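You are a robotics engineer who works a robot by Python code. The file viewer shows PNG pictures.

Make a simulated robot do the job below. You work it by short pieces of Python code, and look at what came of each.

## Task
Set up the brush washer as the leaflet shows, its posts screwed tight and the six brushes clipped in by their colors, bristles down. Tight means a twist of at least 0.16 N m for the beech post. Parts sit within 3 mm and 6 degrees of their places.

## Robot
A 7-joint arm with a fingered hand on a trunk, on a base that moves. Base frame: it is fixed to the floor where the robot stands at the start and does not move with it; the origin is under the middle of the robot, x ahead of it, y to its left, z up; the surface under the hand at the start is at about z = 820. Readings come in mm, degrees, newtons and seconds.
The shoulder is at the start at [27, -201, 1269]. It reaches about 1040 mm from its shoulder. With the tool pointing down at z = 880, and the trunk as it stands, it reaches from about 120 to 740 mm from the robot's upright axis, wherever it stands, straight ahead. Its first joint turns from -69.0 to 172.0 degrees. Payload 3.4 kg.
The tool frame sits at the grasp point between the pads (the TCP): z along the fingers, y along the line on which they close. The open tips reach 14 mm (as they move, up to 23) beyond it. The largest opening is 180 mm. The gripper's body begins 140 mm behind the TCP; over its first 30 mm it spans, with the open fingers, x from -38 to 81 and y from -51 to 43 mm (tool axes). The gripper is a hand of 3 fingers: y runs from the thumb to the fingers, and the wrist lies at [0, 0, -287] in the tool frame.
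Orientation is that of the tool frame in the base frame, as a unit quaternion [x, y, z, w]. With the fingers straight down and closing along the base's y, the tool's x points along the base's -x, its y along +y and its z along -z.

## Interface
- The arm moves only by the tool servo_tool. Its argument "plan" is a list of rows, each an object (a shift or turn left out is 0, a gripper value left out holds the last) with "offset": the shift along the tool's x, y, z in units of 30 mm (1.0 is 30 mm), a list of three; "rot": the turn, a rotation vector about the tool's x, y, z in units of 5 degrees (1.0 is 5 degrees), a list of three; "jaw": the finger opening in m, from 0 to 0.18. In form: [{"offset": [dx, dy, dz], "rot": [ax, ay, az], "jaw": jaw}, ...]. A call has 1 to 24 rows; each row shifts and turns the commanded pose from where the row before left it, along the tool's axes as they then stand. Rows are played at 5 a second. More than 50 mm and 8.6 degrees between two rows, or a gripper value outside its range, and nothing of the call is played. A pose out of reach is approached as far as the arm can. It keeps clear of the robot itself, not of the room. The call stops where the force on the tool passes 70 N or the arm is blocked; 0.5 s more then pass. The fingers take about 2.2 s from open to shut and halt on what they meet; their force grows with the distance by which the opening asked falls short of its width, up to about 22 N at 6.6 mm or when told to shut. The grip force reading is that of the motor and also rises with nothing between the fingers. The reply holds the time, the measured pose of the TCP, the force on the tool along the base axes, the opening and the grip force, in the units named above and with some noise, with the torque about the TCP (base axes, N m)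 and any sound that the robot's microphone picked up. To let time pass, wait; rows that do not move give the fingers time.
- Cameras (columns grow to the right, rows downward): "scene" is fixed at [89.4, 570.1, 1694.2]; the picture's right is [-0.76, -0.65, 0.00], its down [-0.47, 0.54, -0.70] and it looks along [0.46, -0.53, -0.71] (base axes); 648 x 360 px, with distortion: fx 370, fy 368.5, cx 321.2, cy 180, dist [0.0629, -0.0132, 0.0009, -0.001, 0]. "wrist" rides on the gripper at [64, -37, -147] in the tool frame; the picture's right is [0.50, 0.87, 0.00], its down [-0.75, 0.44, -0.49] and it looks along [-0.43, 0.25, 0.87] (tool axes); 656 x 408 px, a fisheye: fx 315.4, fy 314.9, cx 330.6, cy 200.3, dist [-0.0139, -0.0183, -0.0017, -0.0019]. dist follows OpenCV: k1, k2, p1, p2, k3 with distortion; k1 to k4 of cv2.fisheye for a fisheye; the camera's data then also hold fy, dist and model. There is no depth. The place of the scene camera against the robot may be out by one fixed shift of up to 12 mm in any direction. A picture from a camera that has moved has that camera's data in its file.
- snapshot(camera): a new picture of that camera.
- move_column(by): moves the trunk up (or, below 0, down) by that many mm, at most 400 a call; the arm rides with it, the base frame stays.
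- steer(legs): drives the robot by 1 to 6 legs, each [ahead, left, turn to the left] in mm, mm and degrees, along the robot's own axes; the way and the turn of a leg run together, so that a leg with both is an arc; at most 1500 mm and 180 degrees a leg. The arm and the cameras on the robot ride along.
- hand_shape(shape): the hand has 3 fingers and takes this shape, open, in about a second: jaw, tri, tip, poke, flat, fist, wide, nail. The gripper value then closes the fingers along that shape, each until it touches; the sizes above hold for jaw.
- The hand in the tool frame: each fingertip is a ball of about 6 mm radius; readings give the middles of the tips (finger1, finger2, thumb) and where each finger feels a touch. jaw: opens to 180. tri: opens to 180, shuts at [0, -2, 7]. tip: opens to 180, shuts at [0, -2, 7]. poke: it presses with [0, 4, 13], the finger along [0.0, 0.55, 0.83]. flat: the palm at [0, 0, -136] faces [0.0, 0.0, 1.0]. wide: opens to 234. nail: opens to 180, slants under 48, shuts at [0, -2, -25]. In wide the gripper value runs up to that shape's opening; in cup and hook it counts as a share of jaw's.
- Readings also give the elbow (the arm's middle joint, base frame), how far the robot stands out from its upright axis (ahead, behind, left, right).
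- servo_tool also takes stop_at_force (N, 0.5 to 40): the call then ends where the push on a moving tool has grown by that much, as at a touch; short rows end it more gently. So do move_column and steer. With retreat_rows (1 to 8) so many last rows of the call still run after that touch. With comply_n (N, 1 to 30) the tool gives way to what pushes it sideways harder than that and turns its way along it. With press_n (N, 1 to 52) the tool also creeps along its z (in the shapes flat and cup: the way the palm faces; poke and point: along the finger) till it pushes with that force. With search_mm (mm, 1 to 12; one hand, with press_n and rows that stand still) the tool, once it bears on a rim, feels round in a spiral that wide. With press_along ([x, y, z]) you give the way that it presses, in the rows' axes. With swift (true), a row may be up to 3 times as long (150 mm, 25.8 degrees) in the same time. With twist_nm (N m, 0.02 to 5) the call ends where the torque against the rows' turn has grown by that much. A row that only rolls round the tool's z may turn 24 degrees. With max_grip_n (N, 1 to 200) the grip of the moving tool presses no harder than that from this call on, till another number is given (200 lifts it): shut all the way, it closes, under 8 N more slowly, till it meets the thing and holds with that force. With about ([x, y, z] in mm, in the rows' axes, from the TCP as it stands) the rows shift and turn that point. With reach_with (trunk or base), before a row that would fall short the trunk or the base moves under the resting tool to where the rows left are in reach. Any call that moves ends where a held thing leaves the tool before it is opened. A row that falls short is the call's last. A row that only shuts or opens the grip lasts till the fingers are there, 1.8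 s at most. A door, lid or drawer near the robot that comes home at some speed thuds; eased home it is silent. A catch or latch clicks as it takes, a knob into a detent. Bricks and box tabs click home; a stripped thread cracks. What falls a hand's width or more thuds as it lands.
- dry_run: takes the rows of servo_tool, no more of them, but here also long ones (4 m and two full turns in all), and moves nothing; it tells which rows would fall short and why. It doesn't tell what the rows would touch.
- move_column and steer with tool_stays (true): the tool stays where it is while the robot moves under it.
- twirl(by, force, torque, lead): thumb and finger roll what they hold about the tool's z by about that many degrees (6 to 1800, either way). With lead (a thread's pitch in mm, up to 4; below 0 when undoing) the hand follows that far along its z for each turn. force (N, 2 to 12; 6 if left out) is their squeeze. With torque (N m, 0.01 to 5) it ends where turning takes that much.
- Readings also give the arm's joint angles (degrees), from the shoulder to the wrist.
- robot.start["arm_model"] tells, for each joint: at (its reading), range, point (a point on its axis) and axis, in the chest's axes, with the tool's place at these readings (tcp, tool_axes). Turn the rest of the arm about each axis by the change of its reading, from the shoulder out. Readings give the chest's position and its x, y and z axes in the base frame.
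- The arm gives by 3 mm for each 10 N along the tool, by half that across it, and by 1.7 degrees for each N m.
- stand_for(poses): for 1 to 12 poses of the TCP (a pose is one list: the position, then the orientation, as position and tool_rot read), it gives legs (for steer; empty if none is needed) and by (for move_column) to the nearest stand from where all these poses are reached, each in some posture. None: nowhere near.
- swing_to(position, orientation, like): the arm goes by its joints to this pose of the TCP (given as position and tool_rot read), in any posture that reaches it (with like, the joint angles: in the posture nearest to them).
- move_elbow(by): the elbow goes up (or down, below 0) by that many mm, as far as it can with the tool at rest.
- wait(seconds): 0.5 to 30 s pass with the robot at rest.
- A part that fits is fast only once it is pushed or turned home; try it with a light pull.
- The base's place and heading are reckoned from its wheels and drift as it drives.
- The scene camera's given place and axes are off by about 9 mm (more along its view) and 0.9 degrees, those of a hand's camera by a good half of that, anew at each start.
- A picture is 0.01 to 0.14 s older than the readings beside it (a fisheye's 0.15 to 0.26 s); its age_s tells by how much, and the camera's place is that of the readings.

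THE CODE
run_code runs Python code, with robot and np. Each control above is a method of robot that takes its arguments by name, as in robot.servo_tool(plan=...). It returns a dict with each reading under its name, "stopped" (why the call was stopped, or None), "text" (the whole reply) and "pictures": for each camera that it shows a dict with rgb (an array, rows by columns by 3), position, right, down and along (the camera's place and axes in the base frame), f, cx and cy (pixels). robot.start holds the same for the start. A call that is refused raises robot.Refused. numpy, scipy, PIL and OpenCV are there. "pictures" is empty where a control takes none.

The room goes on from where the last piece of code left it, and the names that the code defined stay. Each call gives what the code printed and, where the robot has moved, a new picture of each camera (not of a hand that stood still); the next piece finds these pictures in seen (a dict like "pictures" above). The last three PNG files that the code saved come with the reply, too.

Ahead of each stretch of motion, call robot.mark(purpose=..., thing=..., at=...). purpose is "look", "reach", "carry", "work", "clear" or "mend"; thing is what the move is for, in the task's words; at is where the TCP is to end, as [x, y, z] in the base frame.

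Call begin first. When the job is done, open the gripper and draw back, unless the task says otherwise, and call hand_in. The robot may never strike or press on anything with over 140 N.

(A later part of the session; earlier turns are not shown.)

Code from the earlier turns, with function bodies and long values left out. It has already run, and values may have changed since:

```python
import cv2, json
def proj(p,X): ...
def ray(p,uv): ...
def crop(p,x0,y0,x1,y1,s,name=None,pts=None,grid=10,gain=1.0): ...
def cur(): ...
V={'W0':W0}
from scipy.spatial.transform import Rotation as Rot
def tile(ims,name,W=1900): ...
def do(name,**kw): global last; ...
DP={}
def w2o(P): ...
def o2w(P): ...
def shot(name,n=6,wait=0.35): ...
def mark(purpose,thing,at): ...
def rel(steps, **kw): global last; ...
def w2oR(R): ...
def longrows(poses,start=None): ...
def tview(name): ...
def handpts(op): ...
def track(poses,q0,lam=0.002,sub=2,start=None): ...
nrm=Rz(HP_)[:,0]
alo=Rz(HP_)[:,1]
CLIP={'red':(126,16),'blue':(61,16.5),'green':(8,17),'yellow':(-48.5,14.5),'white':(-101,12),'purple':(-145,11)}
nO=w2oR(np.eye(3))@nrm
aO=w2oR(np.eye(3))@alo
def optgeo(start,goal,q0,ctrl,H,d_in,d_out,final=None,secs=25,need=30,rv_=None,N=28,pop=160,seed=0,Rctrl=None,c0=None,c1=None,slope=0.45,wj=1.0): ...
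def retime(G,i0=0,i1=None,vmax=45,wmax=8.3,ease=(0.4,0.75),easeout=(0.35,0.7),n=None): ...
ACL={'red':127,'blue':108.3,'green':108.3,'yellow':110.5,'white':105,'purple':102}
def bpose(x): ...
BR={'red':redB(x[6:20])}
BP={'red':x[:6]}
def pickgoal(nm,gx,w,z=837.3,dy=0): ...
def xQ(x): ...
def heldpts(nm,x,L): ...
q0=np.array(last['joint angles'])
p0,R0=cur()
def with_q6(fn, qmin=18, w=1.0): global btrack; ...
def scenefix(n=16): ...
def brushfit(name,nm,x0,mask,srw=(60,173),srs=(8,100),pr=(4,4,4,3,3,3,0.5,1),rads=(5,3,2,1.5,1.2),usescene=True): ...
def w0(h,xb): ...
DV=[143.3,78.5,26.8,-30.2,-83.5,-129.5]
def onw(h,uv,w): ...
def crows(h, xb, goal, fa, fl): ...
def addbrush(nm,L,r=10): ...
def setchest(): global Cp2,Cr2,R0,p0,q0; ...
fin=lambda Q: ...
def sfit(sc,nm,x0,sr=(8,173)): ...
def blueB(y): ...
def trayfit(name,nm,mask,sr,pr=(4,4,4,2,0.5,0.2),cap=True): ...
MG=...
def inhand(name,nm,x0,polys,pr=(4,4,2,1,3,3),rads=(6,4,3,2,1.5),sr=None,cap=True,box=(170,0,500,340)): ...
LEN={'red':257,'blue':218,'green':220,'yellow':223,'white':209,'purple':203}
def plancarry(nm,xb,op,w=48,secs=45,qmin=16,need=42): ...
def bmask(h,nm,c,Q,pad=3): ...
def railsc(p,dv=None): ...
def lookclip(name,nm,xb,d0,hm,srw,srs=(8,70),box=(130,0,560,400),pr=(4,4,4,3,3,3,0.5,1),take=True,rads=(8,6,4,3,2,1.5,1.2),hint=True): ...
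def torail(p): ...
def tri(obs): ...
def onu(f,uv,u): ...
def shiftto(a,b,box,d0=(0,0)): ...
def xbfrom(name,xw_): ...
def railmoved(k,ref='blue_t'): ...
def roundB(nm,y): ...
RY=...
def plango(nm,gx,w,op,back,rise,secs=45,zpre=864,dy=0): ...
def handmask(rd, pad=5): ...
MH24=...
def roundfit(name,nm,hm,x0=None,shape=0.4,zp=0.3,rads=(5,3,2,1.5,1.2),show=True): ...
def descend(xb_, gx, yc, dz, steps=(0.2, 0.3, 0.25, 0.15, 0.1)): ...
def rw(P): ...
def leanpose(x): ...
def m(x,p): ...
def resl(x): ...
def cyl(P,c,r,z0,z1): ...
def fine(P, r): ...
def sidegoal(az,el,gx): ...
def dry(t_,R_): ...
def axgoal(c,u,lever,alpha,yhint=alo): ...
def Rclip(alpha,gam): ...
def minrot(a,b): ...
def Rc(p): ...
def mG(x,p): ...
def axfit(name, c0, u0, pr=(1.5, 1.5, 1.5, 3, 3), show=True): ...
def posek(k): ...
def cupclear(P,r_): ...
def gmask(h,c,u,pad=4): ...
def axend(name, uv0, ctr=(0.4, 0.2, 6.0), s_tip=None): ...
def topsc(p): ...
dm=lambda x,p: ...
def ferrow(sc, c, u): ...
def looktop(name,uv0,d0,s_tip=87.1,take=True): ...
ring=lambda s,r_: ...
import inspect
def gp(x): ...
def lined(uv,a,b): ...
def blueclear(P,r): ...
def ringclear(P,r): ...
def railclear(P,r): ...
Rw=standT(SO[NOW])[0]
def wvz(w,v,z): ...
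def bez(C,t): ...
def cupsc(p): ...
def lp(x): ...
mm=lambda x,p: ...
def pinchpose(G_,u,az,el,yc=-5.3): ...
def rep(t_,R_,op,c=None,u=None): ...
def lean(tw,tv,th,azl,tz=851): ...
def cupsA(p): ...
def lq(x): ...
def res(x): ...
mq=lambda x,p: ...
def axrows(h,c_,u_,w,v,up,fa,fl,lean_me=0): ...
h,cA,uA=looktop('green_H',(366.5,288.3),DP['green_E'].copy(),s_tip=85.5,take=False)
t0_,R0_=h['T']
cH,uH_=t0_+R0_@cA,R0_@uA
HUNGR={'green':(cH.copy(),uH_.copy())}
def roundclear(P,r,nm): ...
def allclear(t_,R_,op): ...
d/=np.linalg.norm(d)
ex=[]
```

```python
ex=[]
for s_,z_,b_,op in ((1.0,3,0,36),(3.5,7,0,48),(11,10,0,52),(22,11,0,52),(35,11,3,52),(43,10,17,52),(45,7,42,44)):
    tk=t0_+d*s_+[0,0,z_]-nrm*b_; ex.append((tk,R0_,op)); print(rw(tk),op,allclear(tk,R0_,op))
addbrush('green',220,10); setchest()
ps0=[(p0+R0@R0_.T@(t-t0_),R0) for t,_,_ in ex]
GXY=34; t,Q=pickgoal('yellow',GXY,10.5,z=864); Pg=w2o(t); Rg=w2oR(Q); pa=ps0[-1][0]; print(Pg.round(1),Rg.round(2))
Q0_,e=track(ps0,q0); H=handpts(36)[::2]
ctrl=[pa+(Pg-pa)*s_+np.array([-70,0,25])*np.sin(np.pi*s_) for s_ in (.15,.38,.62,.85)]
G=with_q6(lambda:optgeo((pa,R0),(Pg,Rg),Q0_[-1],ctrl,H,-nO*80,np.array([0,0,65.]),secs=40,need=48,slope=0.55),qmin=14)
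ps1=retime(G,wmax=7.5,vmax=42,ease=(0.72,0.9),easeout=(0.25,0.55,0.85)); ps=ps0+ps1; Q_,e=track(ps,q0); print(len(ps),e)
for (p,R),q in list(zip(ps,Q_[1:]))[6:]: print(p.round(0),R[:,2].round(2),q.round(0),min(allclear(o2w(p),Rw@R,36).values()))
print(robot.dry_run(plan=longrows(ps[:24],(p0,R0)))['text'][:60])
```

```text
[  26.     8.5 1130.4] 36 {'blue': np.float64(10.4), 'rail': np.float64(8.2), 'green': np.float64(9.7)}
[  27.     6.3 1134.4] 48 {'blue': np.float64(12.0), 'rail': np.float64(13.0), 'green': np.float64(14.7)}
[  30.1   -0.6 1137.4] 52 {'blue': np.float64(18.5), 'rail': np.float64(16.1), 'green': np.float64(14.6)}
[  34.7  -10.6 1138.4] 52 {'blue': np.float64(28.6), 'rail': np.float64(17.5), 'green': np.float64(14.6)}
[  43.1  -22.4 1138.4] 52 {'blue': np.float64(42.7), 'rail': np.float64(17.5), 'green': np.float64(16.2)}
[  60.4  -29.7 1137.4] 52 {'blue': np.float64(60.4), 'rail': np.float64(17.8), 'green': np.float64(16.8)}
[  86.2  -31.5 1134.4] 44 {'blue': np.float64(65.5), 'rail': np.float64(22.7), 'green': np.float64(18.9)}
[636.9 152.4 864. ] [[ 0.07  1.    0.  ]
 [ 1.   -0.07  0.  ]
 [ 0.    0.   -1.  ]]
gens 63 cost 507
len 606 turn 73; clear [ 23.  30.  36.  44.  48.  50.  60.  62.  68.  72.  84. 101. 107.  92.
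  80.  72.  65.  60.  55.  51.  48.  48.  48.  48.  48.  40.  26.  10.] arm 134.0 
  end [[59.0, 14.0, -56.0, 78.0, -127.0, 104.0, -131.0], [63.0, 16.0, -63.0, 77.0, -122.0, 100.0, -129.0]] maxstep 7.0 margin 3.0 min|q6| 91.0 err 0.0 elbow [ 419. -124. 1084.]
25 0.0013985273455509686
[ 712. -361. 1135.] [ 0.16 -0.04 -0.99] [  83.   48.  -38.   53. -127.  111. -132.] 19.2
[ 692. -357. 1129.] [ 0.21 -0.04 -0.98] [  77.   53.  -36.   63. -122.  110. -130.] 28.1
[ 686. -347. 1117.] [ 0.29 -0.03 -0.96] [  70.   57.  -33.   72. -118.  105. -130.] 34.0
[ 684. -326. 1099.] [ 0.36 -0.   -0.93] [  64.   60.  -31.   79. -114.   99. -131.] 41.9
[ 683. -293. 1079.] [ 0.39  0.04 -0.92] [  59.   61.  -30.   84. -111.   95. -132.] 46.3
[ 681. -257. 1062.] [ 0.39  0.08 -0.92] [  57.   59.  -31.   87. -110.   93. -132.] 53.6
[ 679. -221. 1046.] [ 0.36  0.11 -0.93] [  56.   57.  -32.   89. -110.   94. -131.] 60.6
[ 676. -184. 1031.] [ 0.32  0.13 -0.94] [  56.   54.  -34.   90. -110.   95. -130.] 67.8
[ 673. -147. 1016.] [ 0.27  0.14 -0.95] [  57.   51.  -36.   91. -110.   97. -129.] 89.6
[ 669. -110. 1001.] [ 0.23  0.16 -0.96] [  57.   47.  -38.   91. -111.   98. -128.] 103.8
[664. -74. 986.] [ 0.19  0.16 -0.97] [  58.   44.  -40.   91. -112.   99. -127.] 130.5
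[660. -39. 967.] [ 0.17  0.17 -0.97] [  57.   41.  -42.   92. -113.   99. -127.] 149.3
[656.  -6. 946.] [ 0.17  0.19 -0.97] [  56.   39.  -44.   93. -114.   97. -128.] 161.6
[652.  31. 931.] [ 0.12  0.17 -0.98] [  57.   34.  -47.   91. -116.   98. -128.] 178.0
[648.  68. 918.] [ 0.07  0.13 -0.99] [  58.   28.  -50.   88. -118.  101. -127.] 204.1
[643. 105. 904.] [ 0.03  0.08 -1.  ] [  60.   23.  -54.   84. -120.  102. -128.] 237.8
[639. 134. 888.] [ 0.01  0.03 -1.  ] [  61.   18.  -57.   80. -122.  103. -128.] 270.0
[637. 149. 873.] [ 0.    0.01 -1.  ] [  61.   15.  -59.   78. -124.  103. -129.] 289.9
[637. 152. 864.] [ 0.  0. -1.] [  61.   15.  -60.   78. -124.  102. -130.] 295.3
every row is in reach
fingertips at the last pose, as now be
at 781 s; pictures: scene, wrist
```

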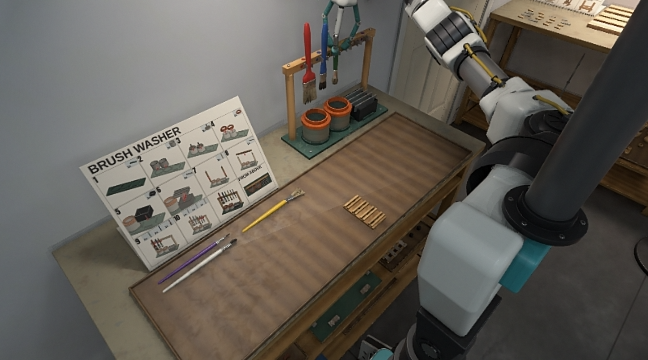

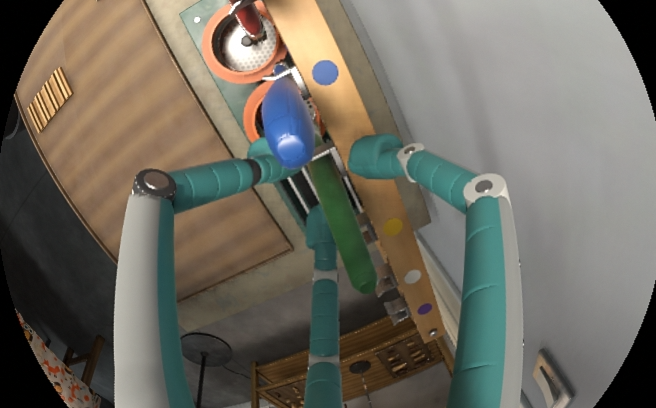

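```python
ps1=retime(G,wmax=8,vmax=45,ease=(0.66,0.9),easeout=(0.25,0.55,0.85)); ps=ps0+ps1; print(len(ps))
ps=[(p-aO*k_-nO*b_,R) for (p,R),k_,b_ in zip(ps,[0,0,0,0,1,4,6,6,5,3,1]+[0]*20,[0,0,0,0,0,0,0,2,5,7,7,6,5,4,3,2,1]+[0]*20)]
rows=longrows(ps,(p0,R0))
for r_,j in zip(rows,(38,50,52)): r_['jaw']=j/1000
rows[9]['jaw']=0.036; rows[13]['jaw']=0.024
print([min(allclear(o2w(p),Rw@R,50).values()) for p,R in ps[3:14]])
tx=robot.dry_run(plan=rows)['text']; print(tx[:30],robot.dry_run(plan=longrows([ps[6],ps[14],ps[-1],(Pg-[0,0,26],Rg)],(p0,R0)))['text'][:30])
if tx.startswith('every') and len(rows)<=24:
    mark('reach','yellow brush',Pg); do('servo_tool',plan=rows); shot('yellow_a',10,wait=0.4); V['yellow_a']['sc']=scenefix(12)
    h,x,xb,pts=roundfit('yellow_a','yellow',MH24); crop(h,120,0,520,408,3.4,'a.png',pts=pts,grid=20,gain=1.2)
```

```text
24
[np.float64(12.4), np.float64(15.2), np.float64(18.8), np.float64(22.2), np.float64(31.2), np.float64(37.9), np.float64(43.5), np.float64(48.5), np.float64(55.8), np.float64(63.7), np.float64(78.0)]
every row is in reach
fingerti every row is in reach
fingerti
t 786.6 stopped: None | pos [633.7, 152.8, 863.5] z [-0.001  0.004 -1.   ] y [ 0.998 -0.068 -0.002] F [0.1, 0.1, -0.5] T [0.03, -0.01, -0.03] open 24.2 gf 0.0
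   q [62.6, 15.9, -63.2, 78.3, -121.0, 100.3, -127.6] tips [[16.0, 8.9, 6.2], [-15.7, 8.5, 7.2], [-0.2, -18.8, 7.3]]
    {"joints allow a turn about the tool's z of": [310.0, -50.0]}
scene shift [ 0.51 -1.45]
[632.71 115.04 834.34 265.62   0.02  -0.     3.1    4.29   5.33   6.1
   6.36   5.89 153.88] n 149 med 0.11
yellow in tool [-35.9  -0.6  29.9  -0.2  -0.3   0.3]
at 787 s; pictures: scene, wrist, a.png
```

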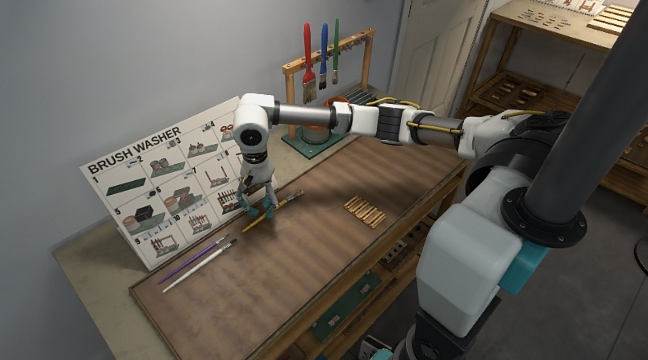

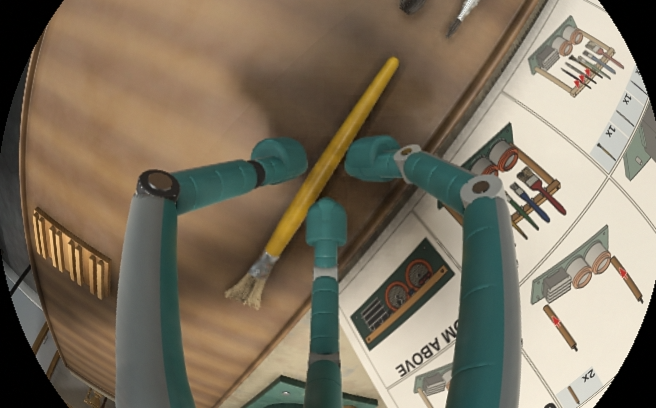

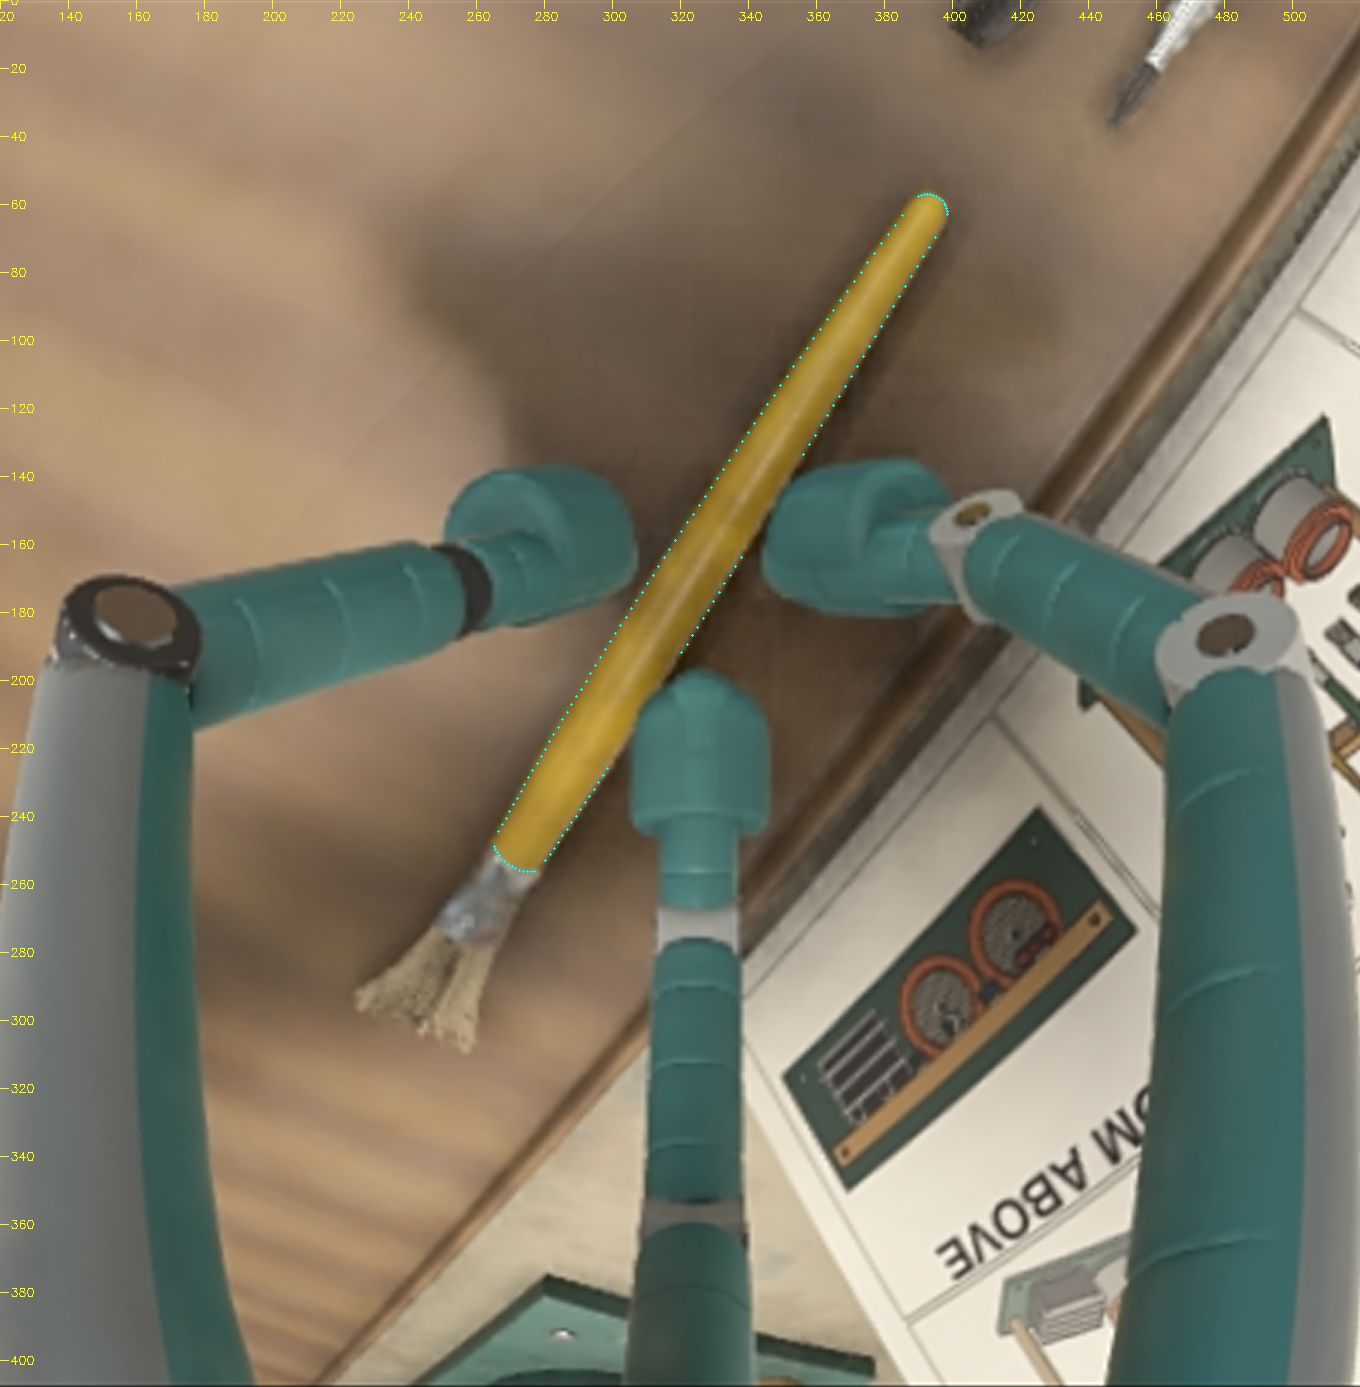

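```python
a=[np.rot90(crop(h,*b,7,grid=0,gain=1.0),2) for b in ((515,5,635,115),(430,110,580,260),(340,225,470,360))]
tile(a,'a.png'); print(xb, x[6:])
```

```text
[-35.93152398  -0.57204397  29.88040038  -0.16911866  -0.31414645
   0.31994348] [  3.09714072   4.28541741   5.3299589    6.10207305   6.3563065
   5.892884   153.88139959]
at 787 s; pictures: a.png
```

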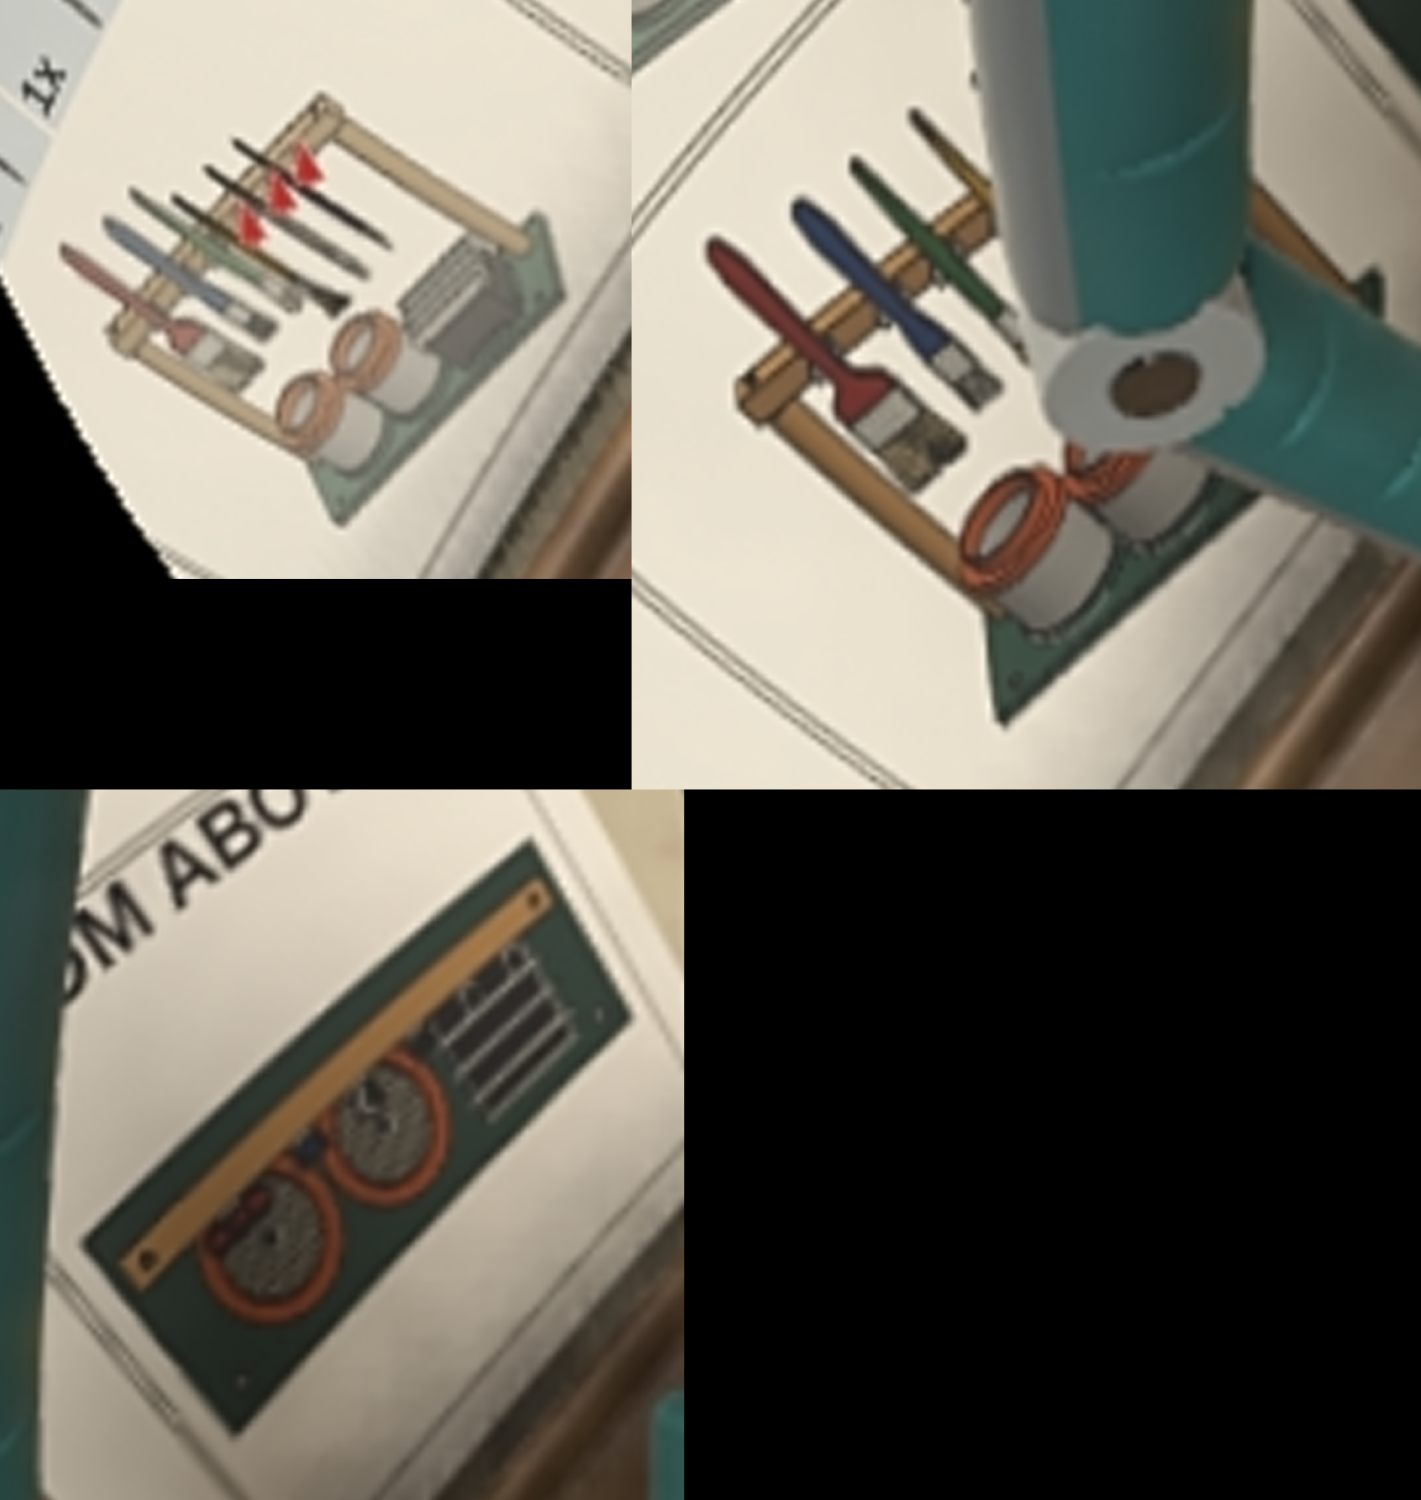

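```python
c,Q=bpose(x[:6]); BPY=x.copy()
for uv in ((224.5,292),(258,308),(248,272),(263,278)):
    r_=ray(h,[uv])[0]; P=h['position']+r_*(c[2]-h['position'][2])/r_[2]; print((Q.T@(P-c)).round(1))
rows=descend(xb,GXY,-3.8,24.6,steps=(.18,.28,.25,.15,.08,.06))
mark('reach','yellow brush',cur()[0]-[0,0,23.5]); do('servo_tool',plan=rows,stop_at_force=2.5,max_grip_n=6.5); shot('yellow_b',8)
BP['yellow']=x[:6].copy(); RY['yellow']=x[6:].copy()
h,x,xb,pts=roundfit('yellow_b','yellow',MH24,shape=0.1,zp=0.6); crop(h,200,20,460,340,4.5,'a.png',pts=pts,grid=20,gain=1.2)
```

```text
[-106.7  -16.7   -0. ]
[-108.2   15.5   -0. ]
[-72.7  -7.6  -0. ]
[-71.9   5.1  -0. ]
lateral [-1.9  3.4]
t 788.4 stopped: None | pos [638.9, 150.6, 841.0] z [-0.001  0.004 -1.   ] y [ 0.998 -0.068 -0.002] F [0.1, 0.1, 0.5] T [0.0, 0.0, -0.01] open 24.2 gf 0.0
   q [61.5, 15.9, -64.1, 76.1, -121.9, 97.7, -129.1] tips [[16.0, 8.9, 6.2], [-15.7, 8.5, 7.2], [-0.2, -18.8, 7.3]]
    {"joints allow a turn about the tool's z of": [320.0, -40.0]}
[634.38 114.3  833.84 265.69   0.04  -0.     3.12   4.25   5.29   6.08
   6.36   5.89 153.84] n 143 med 0.12
yellow in tool [-32.7  -5.9   6.2  -0.1  -0.1   0.3]
at 788 s; pictures: scene, wrist, a.png
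```

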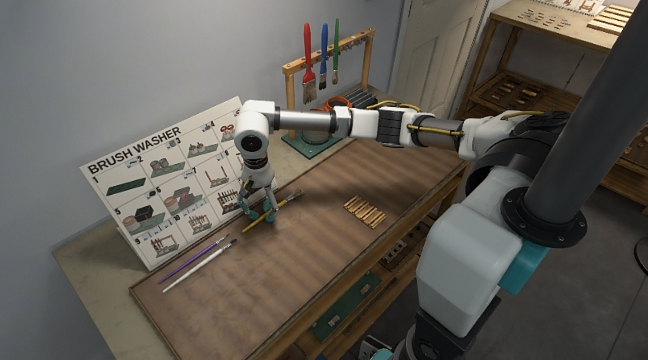

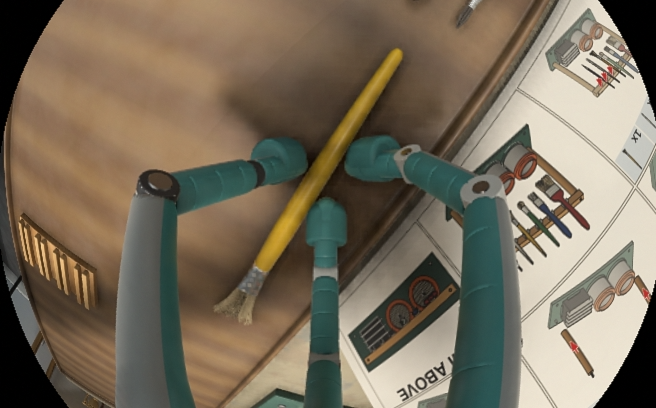

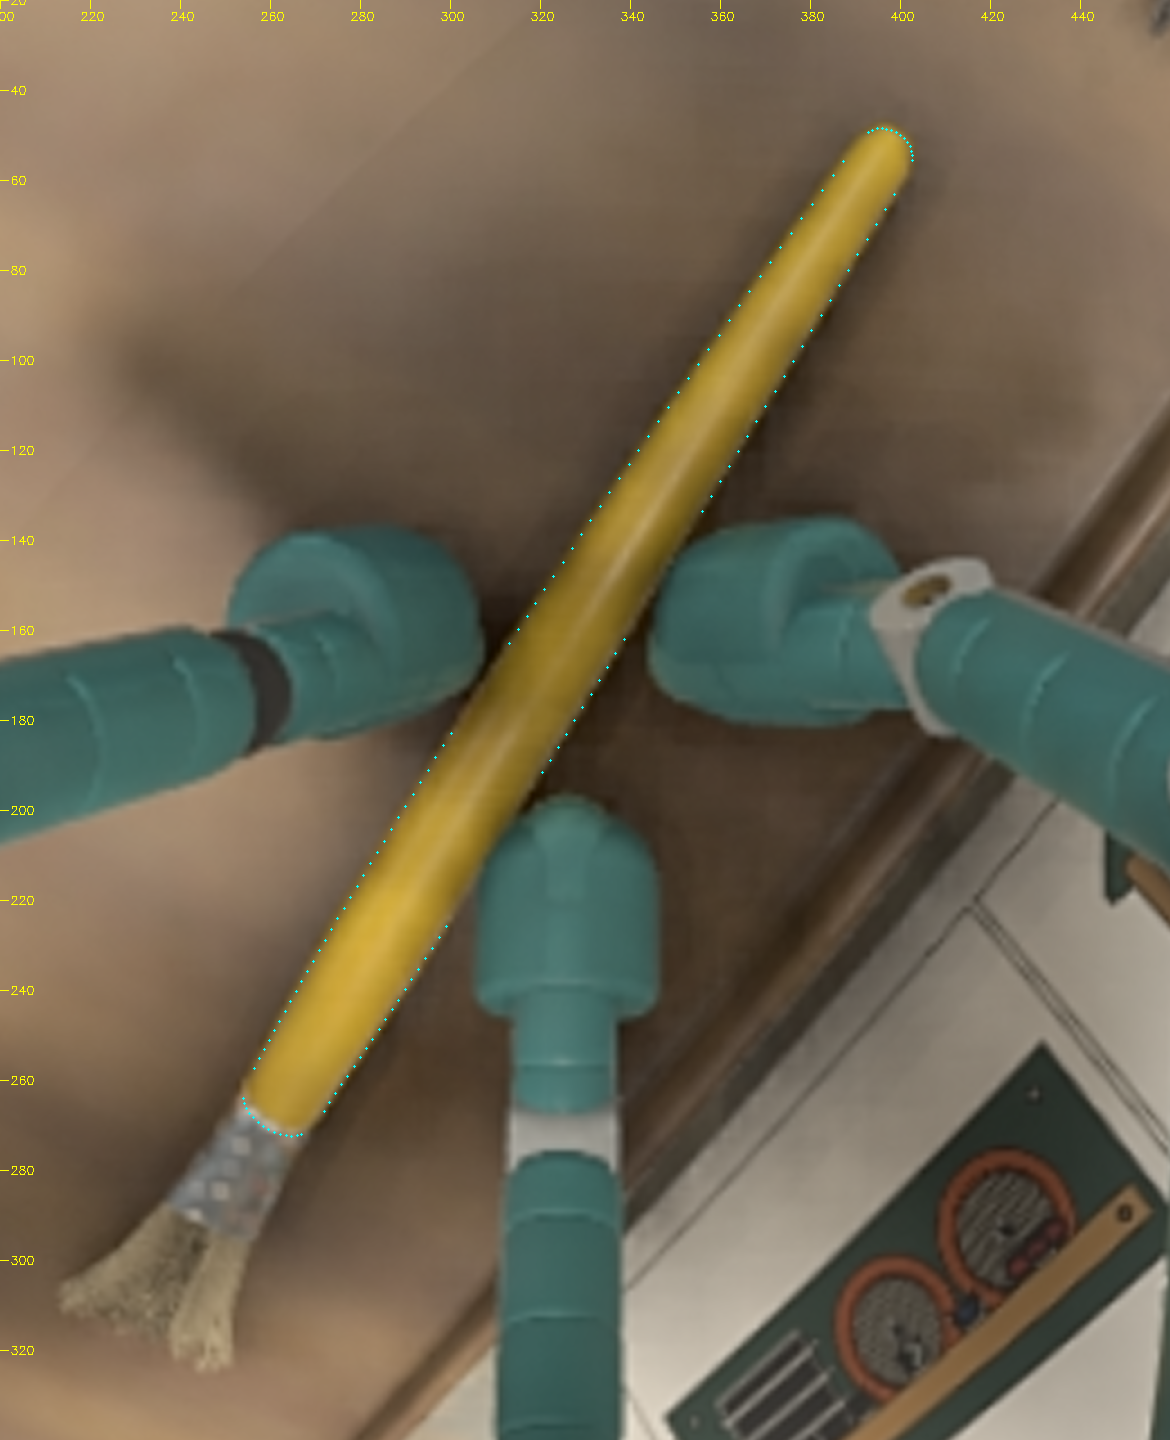

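```python
r=robot.snapshot(camera='wrist'); print(r['text'][:400])
print(V['yellow_b']['position'],r['pictures']['wrist']['position'],cur()[0]+cur()[1]@[64,-37,-147])
```

```text
taken
[608.8 214.6 987.4] [608.8 214.6 987.4] [606.51203171 216.33101099 988.32431471]
at 788 s; pictures: none, as the robot has not moved
```

```python
mark('reach','yellow brush',cur()[0]+cur()[1]@[-0.5,-2,0.4])
do('servo_tool',plan=[{'offset':[0.3/30,-1.2/30,0.2/30]},{'offset':[0.2/30,-0.8/30,0.2/30],'jaw':0.020},{'jaw':0.0155},{'jaw':0.0105},{},{}]); shot('yellow_g',8)
BR['yellow']=roundB('yellow',RY['yellow']); BR['yellow'].setdefault('smax',151)
xb=inhand('yellow_g','yellow',np.r_[-33,-3.6,5.8,0,0,0],MG); print(xb.round(1))
```

```text
t 790.1 stopped: None | pos [637.3, 151.5, 839.7] z [-0.001  0.004 -1.   ] y [ 0.998 -0.068 -0.002] F [0.1, 0.2, 0.5] T [-0.01, -0.02, -0.01] open 16.6 gf 6.3
   q [61.3, 16.0, -64.2, 76.5, -121.9, 97.6, -128.9] tips [[5.0, 5.7, 4.2], [-6.0, 6.1, 4.6], [-0.2, -13.4, 5.9]]
    {'mean force': [0.03, -0.2, 0.04], 'touch': [[4.2, 2.6, 5.9], [-4.8, 1.3, 5.9], [0.4, -9.1, 6.0]], "joints allow a turn about the tool's z of": [320.0, -40.0]}
[-32.42  -5.76   4.62   0.    -0.76   1.2 ] n 128 med 0.18
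[-32.4  -5.8   4.6   0.   -0.8   1.2]
at 790 s; pictures: scene, wrist, a.png
```

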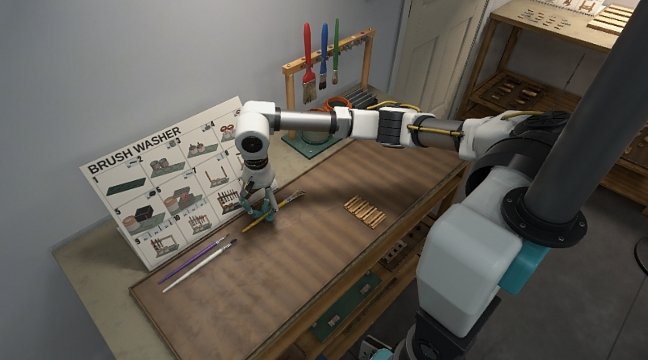

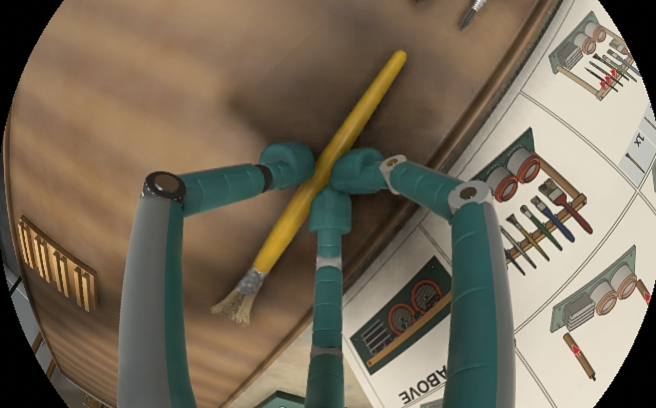

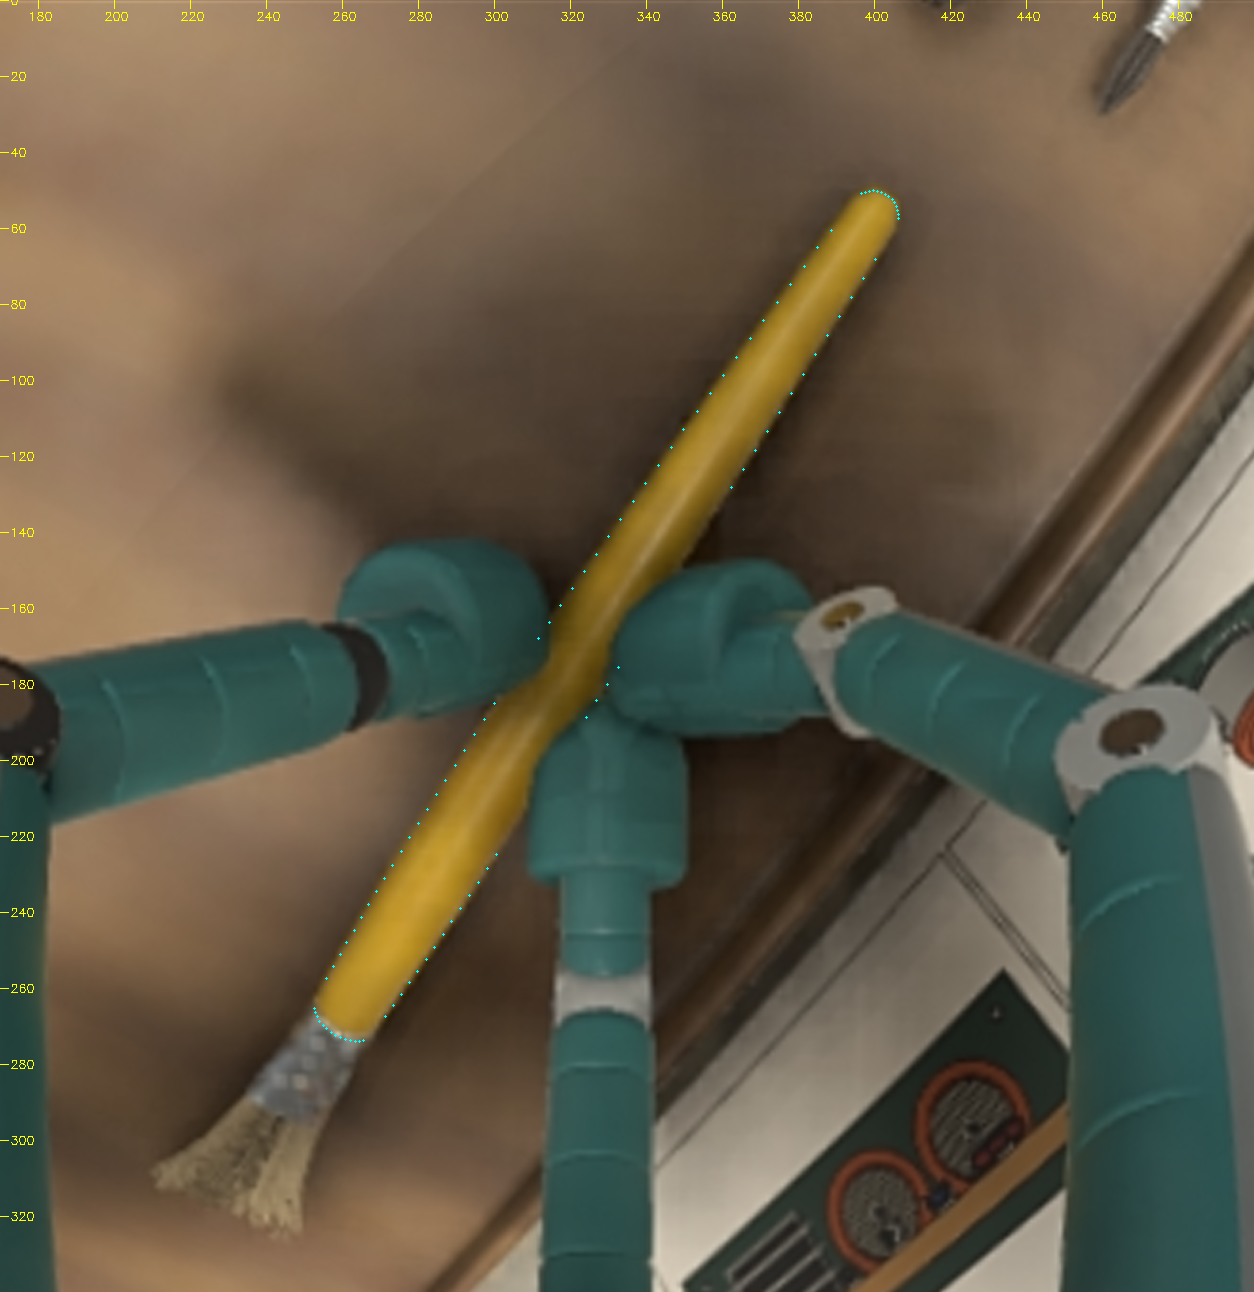

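```python
do('servo_tool',plan=[{'jaw':0.007},{},{}],max_grip_n=15); shot('yellow_h',8)
xb=inhand('yellow_h','yellow',xb,MG); print(xb.round(1))
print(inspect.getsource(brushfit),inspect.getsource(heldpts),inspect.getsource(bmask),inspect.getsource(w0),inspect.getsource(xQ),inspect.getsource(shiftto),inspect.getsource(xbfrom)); print(CLIP,DV,DP['green_i'],DP['green_j'],DP['green_k'])
```

```text
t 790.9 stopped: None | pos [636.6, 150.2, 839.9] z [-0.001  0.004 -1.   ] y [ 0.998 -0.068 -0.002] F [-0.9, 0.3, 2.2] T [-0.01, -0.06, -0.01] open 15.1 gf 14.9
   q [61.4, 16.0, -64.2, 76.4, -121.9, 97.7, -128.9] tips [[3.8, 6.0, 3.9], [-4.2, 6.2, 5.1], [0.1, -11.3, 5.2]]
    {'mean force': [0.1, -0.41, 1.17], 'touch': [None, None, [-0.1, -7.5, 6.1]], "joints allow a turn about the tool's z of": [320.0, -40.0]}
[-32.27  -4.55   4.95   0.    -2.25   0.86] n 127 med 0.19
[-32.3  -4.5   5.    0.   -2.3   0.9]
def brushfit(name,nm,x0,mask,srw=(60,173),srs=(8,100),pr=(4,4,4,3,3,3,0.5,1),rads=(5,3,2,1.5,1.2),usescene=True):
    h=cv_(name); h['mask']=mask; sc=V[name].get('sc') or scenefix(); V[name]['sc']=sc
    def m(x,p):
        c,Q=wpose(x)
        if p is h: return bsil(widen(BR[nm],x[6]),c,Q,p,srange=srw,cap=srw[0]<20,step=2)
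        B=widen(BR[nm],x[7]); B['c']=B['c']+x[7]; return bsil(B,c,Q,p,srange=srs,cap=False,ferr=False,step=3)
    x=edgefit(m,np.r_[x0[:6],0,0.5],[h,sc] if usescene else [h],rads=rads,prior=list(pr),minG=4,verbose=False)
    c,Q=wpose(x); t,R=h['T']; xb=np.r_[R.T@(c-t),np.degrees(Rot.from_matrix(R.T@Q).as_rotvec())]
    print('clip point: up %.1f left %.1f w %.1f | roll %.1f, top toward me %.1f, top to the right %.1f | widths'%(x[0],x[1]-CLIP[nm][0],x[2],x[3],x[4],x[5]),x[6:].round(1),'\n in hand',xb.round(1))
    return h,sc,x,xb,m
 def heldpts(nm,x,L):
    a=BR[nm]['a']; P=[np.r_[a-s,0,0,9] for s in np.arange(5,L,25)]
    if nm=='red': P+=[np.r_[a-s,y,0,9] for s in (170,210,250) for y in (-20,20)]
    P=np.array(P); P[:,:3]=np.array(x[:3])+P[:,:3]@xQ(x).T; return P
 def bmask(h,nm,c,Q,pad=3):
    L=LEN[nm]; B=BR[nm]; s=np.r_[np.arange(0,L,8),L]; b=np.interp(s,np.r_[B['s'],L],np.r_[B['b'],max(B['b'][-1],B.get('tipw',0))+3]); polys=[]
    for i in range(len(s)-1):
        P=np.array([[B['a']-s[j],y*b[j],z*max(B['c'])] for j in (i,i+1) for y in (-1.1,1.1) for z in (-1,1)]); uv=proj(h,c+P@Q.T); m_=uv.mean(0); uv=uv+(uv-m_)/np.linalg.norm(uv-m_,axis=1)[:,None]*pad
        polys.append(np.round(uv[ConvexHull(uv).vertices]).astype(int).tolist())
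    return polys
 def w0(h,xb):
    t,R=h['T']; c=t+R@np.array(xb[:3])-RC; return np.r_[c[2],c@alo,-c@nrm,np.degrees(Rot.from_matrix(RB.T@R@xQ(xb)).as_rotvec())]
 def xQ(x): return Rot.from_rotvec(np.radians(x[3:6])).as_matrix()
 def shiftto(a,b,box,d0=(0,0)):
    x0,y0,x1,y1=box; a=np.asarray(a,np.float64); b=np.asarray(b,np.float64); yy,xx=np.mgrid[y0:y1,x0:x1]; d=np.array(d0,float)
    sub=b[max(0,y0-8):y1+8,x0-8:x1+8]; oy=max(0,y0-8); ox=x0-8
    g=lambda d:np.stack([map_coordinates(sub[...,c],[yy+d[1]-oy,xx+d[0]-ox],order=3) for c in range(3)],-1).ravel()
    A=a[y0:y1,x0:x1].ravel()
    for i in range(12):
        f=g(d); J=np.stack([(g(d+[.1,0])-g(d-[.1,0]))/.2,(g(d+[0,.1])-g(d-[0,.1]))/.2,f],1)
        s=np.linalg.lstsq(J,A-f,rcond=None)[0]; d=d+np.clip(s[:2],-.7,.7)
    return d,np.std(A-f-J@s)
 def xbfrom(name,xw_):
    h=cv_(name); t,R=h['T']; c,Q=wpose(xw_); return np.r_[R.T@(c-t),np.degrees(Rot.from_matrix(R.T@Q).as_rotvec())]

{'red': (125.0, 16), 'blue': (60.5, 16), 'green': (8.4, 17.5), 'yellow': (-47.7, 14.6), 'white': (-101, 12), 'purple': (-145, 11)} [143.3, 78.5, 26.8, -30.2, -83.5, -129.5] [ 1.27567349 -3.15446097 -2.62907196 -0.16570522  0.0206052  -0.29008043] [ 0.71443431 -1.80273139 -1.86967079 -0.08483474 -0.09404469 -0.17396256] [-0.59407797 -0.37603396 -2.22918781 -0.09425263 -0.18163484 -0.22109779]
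at 791 s; pictures: scene, wrist, a.png
```

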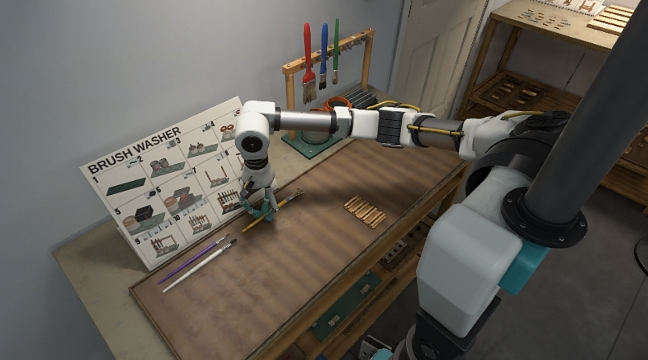

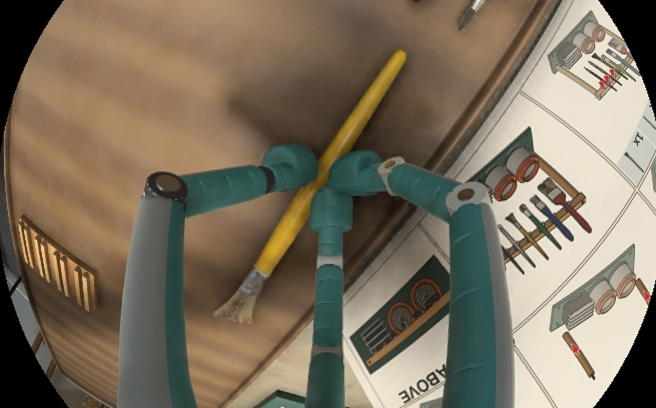

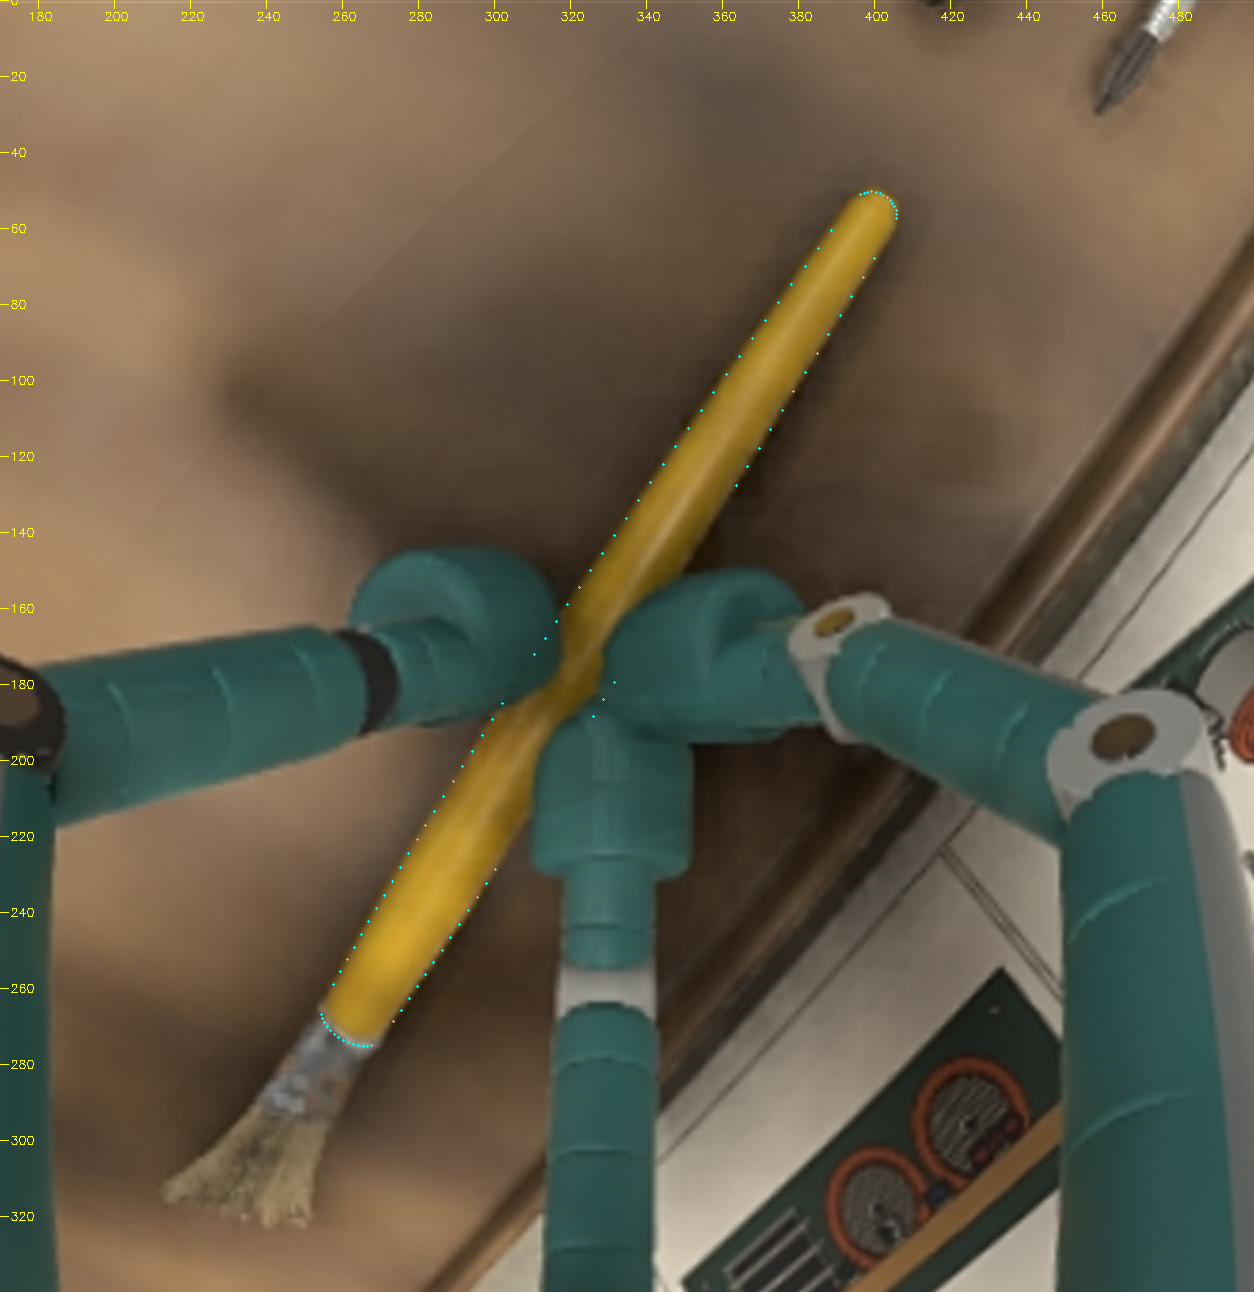

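```python
fb=tview('yellow_b'); xbb=np.r_[-32.7,-5.9,6.2,0,-0.1,0.3]; xbb=inhand('yellow_b','yellow',xbb,MH24); xg_=inhand('yellow_g','yellow',np.r_[-32.4,-5.8,4.6,0,-0.8,1.2],MG)
def fanplane(f,x_,roll,x0=-118,x1=-38,hw=24,res=8):
    Q=xQ(np.r_[x_[:3],0,x_[4:6]])@Rot.from_rotvec([np.radians(roll),0,0]).as_matrix(); xs=np.arange(x0,x1,1/res); ys=np.arange(-hw,hw,1/res); X,Y=np.meshgrid(xs,ys)
    uv=proj(f,(np.array(x_[:3])+X.reshape(-1,1)*Q[:,0]+Y.reshape(-1,1)*Q[:,1])).reshape(*X.shape,2).astype(np.float32); return cv2.remap(np.asarray(f['rgb'],np.float32),uv[...,0],uv[...,1],cv2.INTER_CUBIC)
ims=[fanplane(fb,xbb,0),fanplane(tview('yellow_g'),xg_,0),fanplane(tview('yellow_h'),xb,0)]+[fanplane(tview('yellow_h'),xb,r_) for r_ in (-15,-8,8)]
tile([np.clip(i*1.4,0,255).astype(np.uint8) for i in ims],'a.png',W=1930)
```

```text
[-32.65  -5.77   6.55   0.    -0.71   0.36] n 146 med 0.17
[-32.43  -5.77   4.59  -0.    -0.72   1.2 ] n 128 med 0.19
at 791 s; pictures: a.png
```

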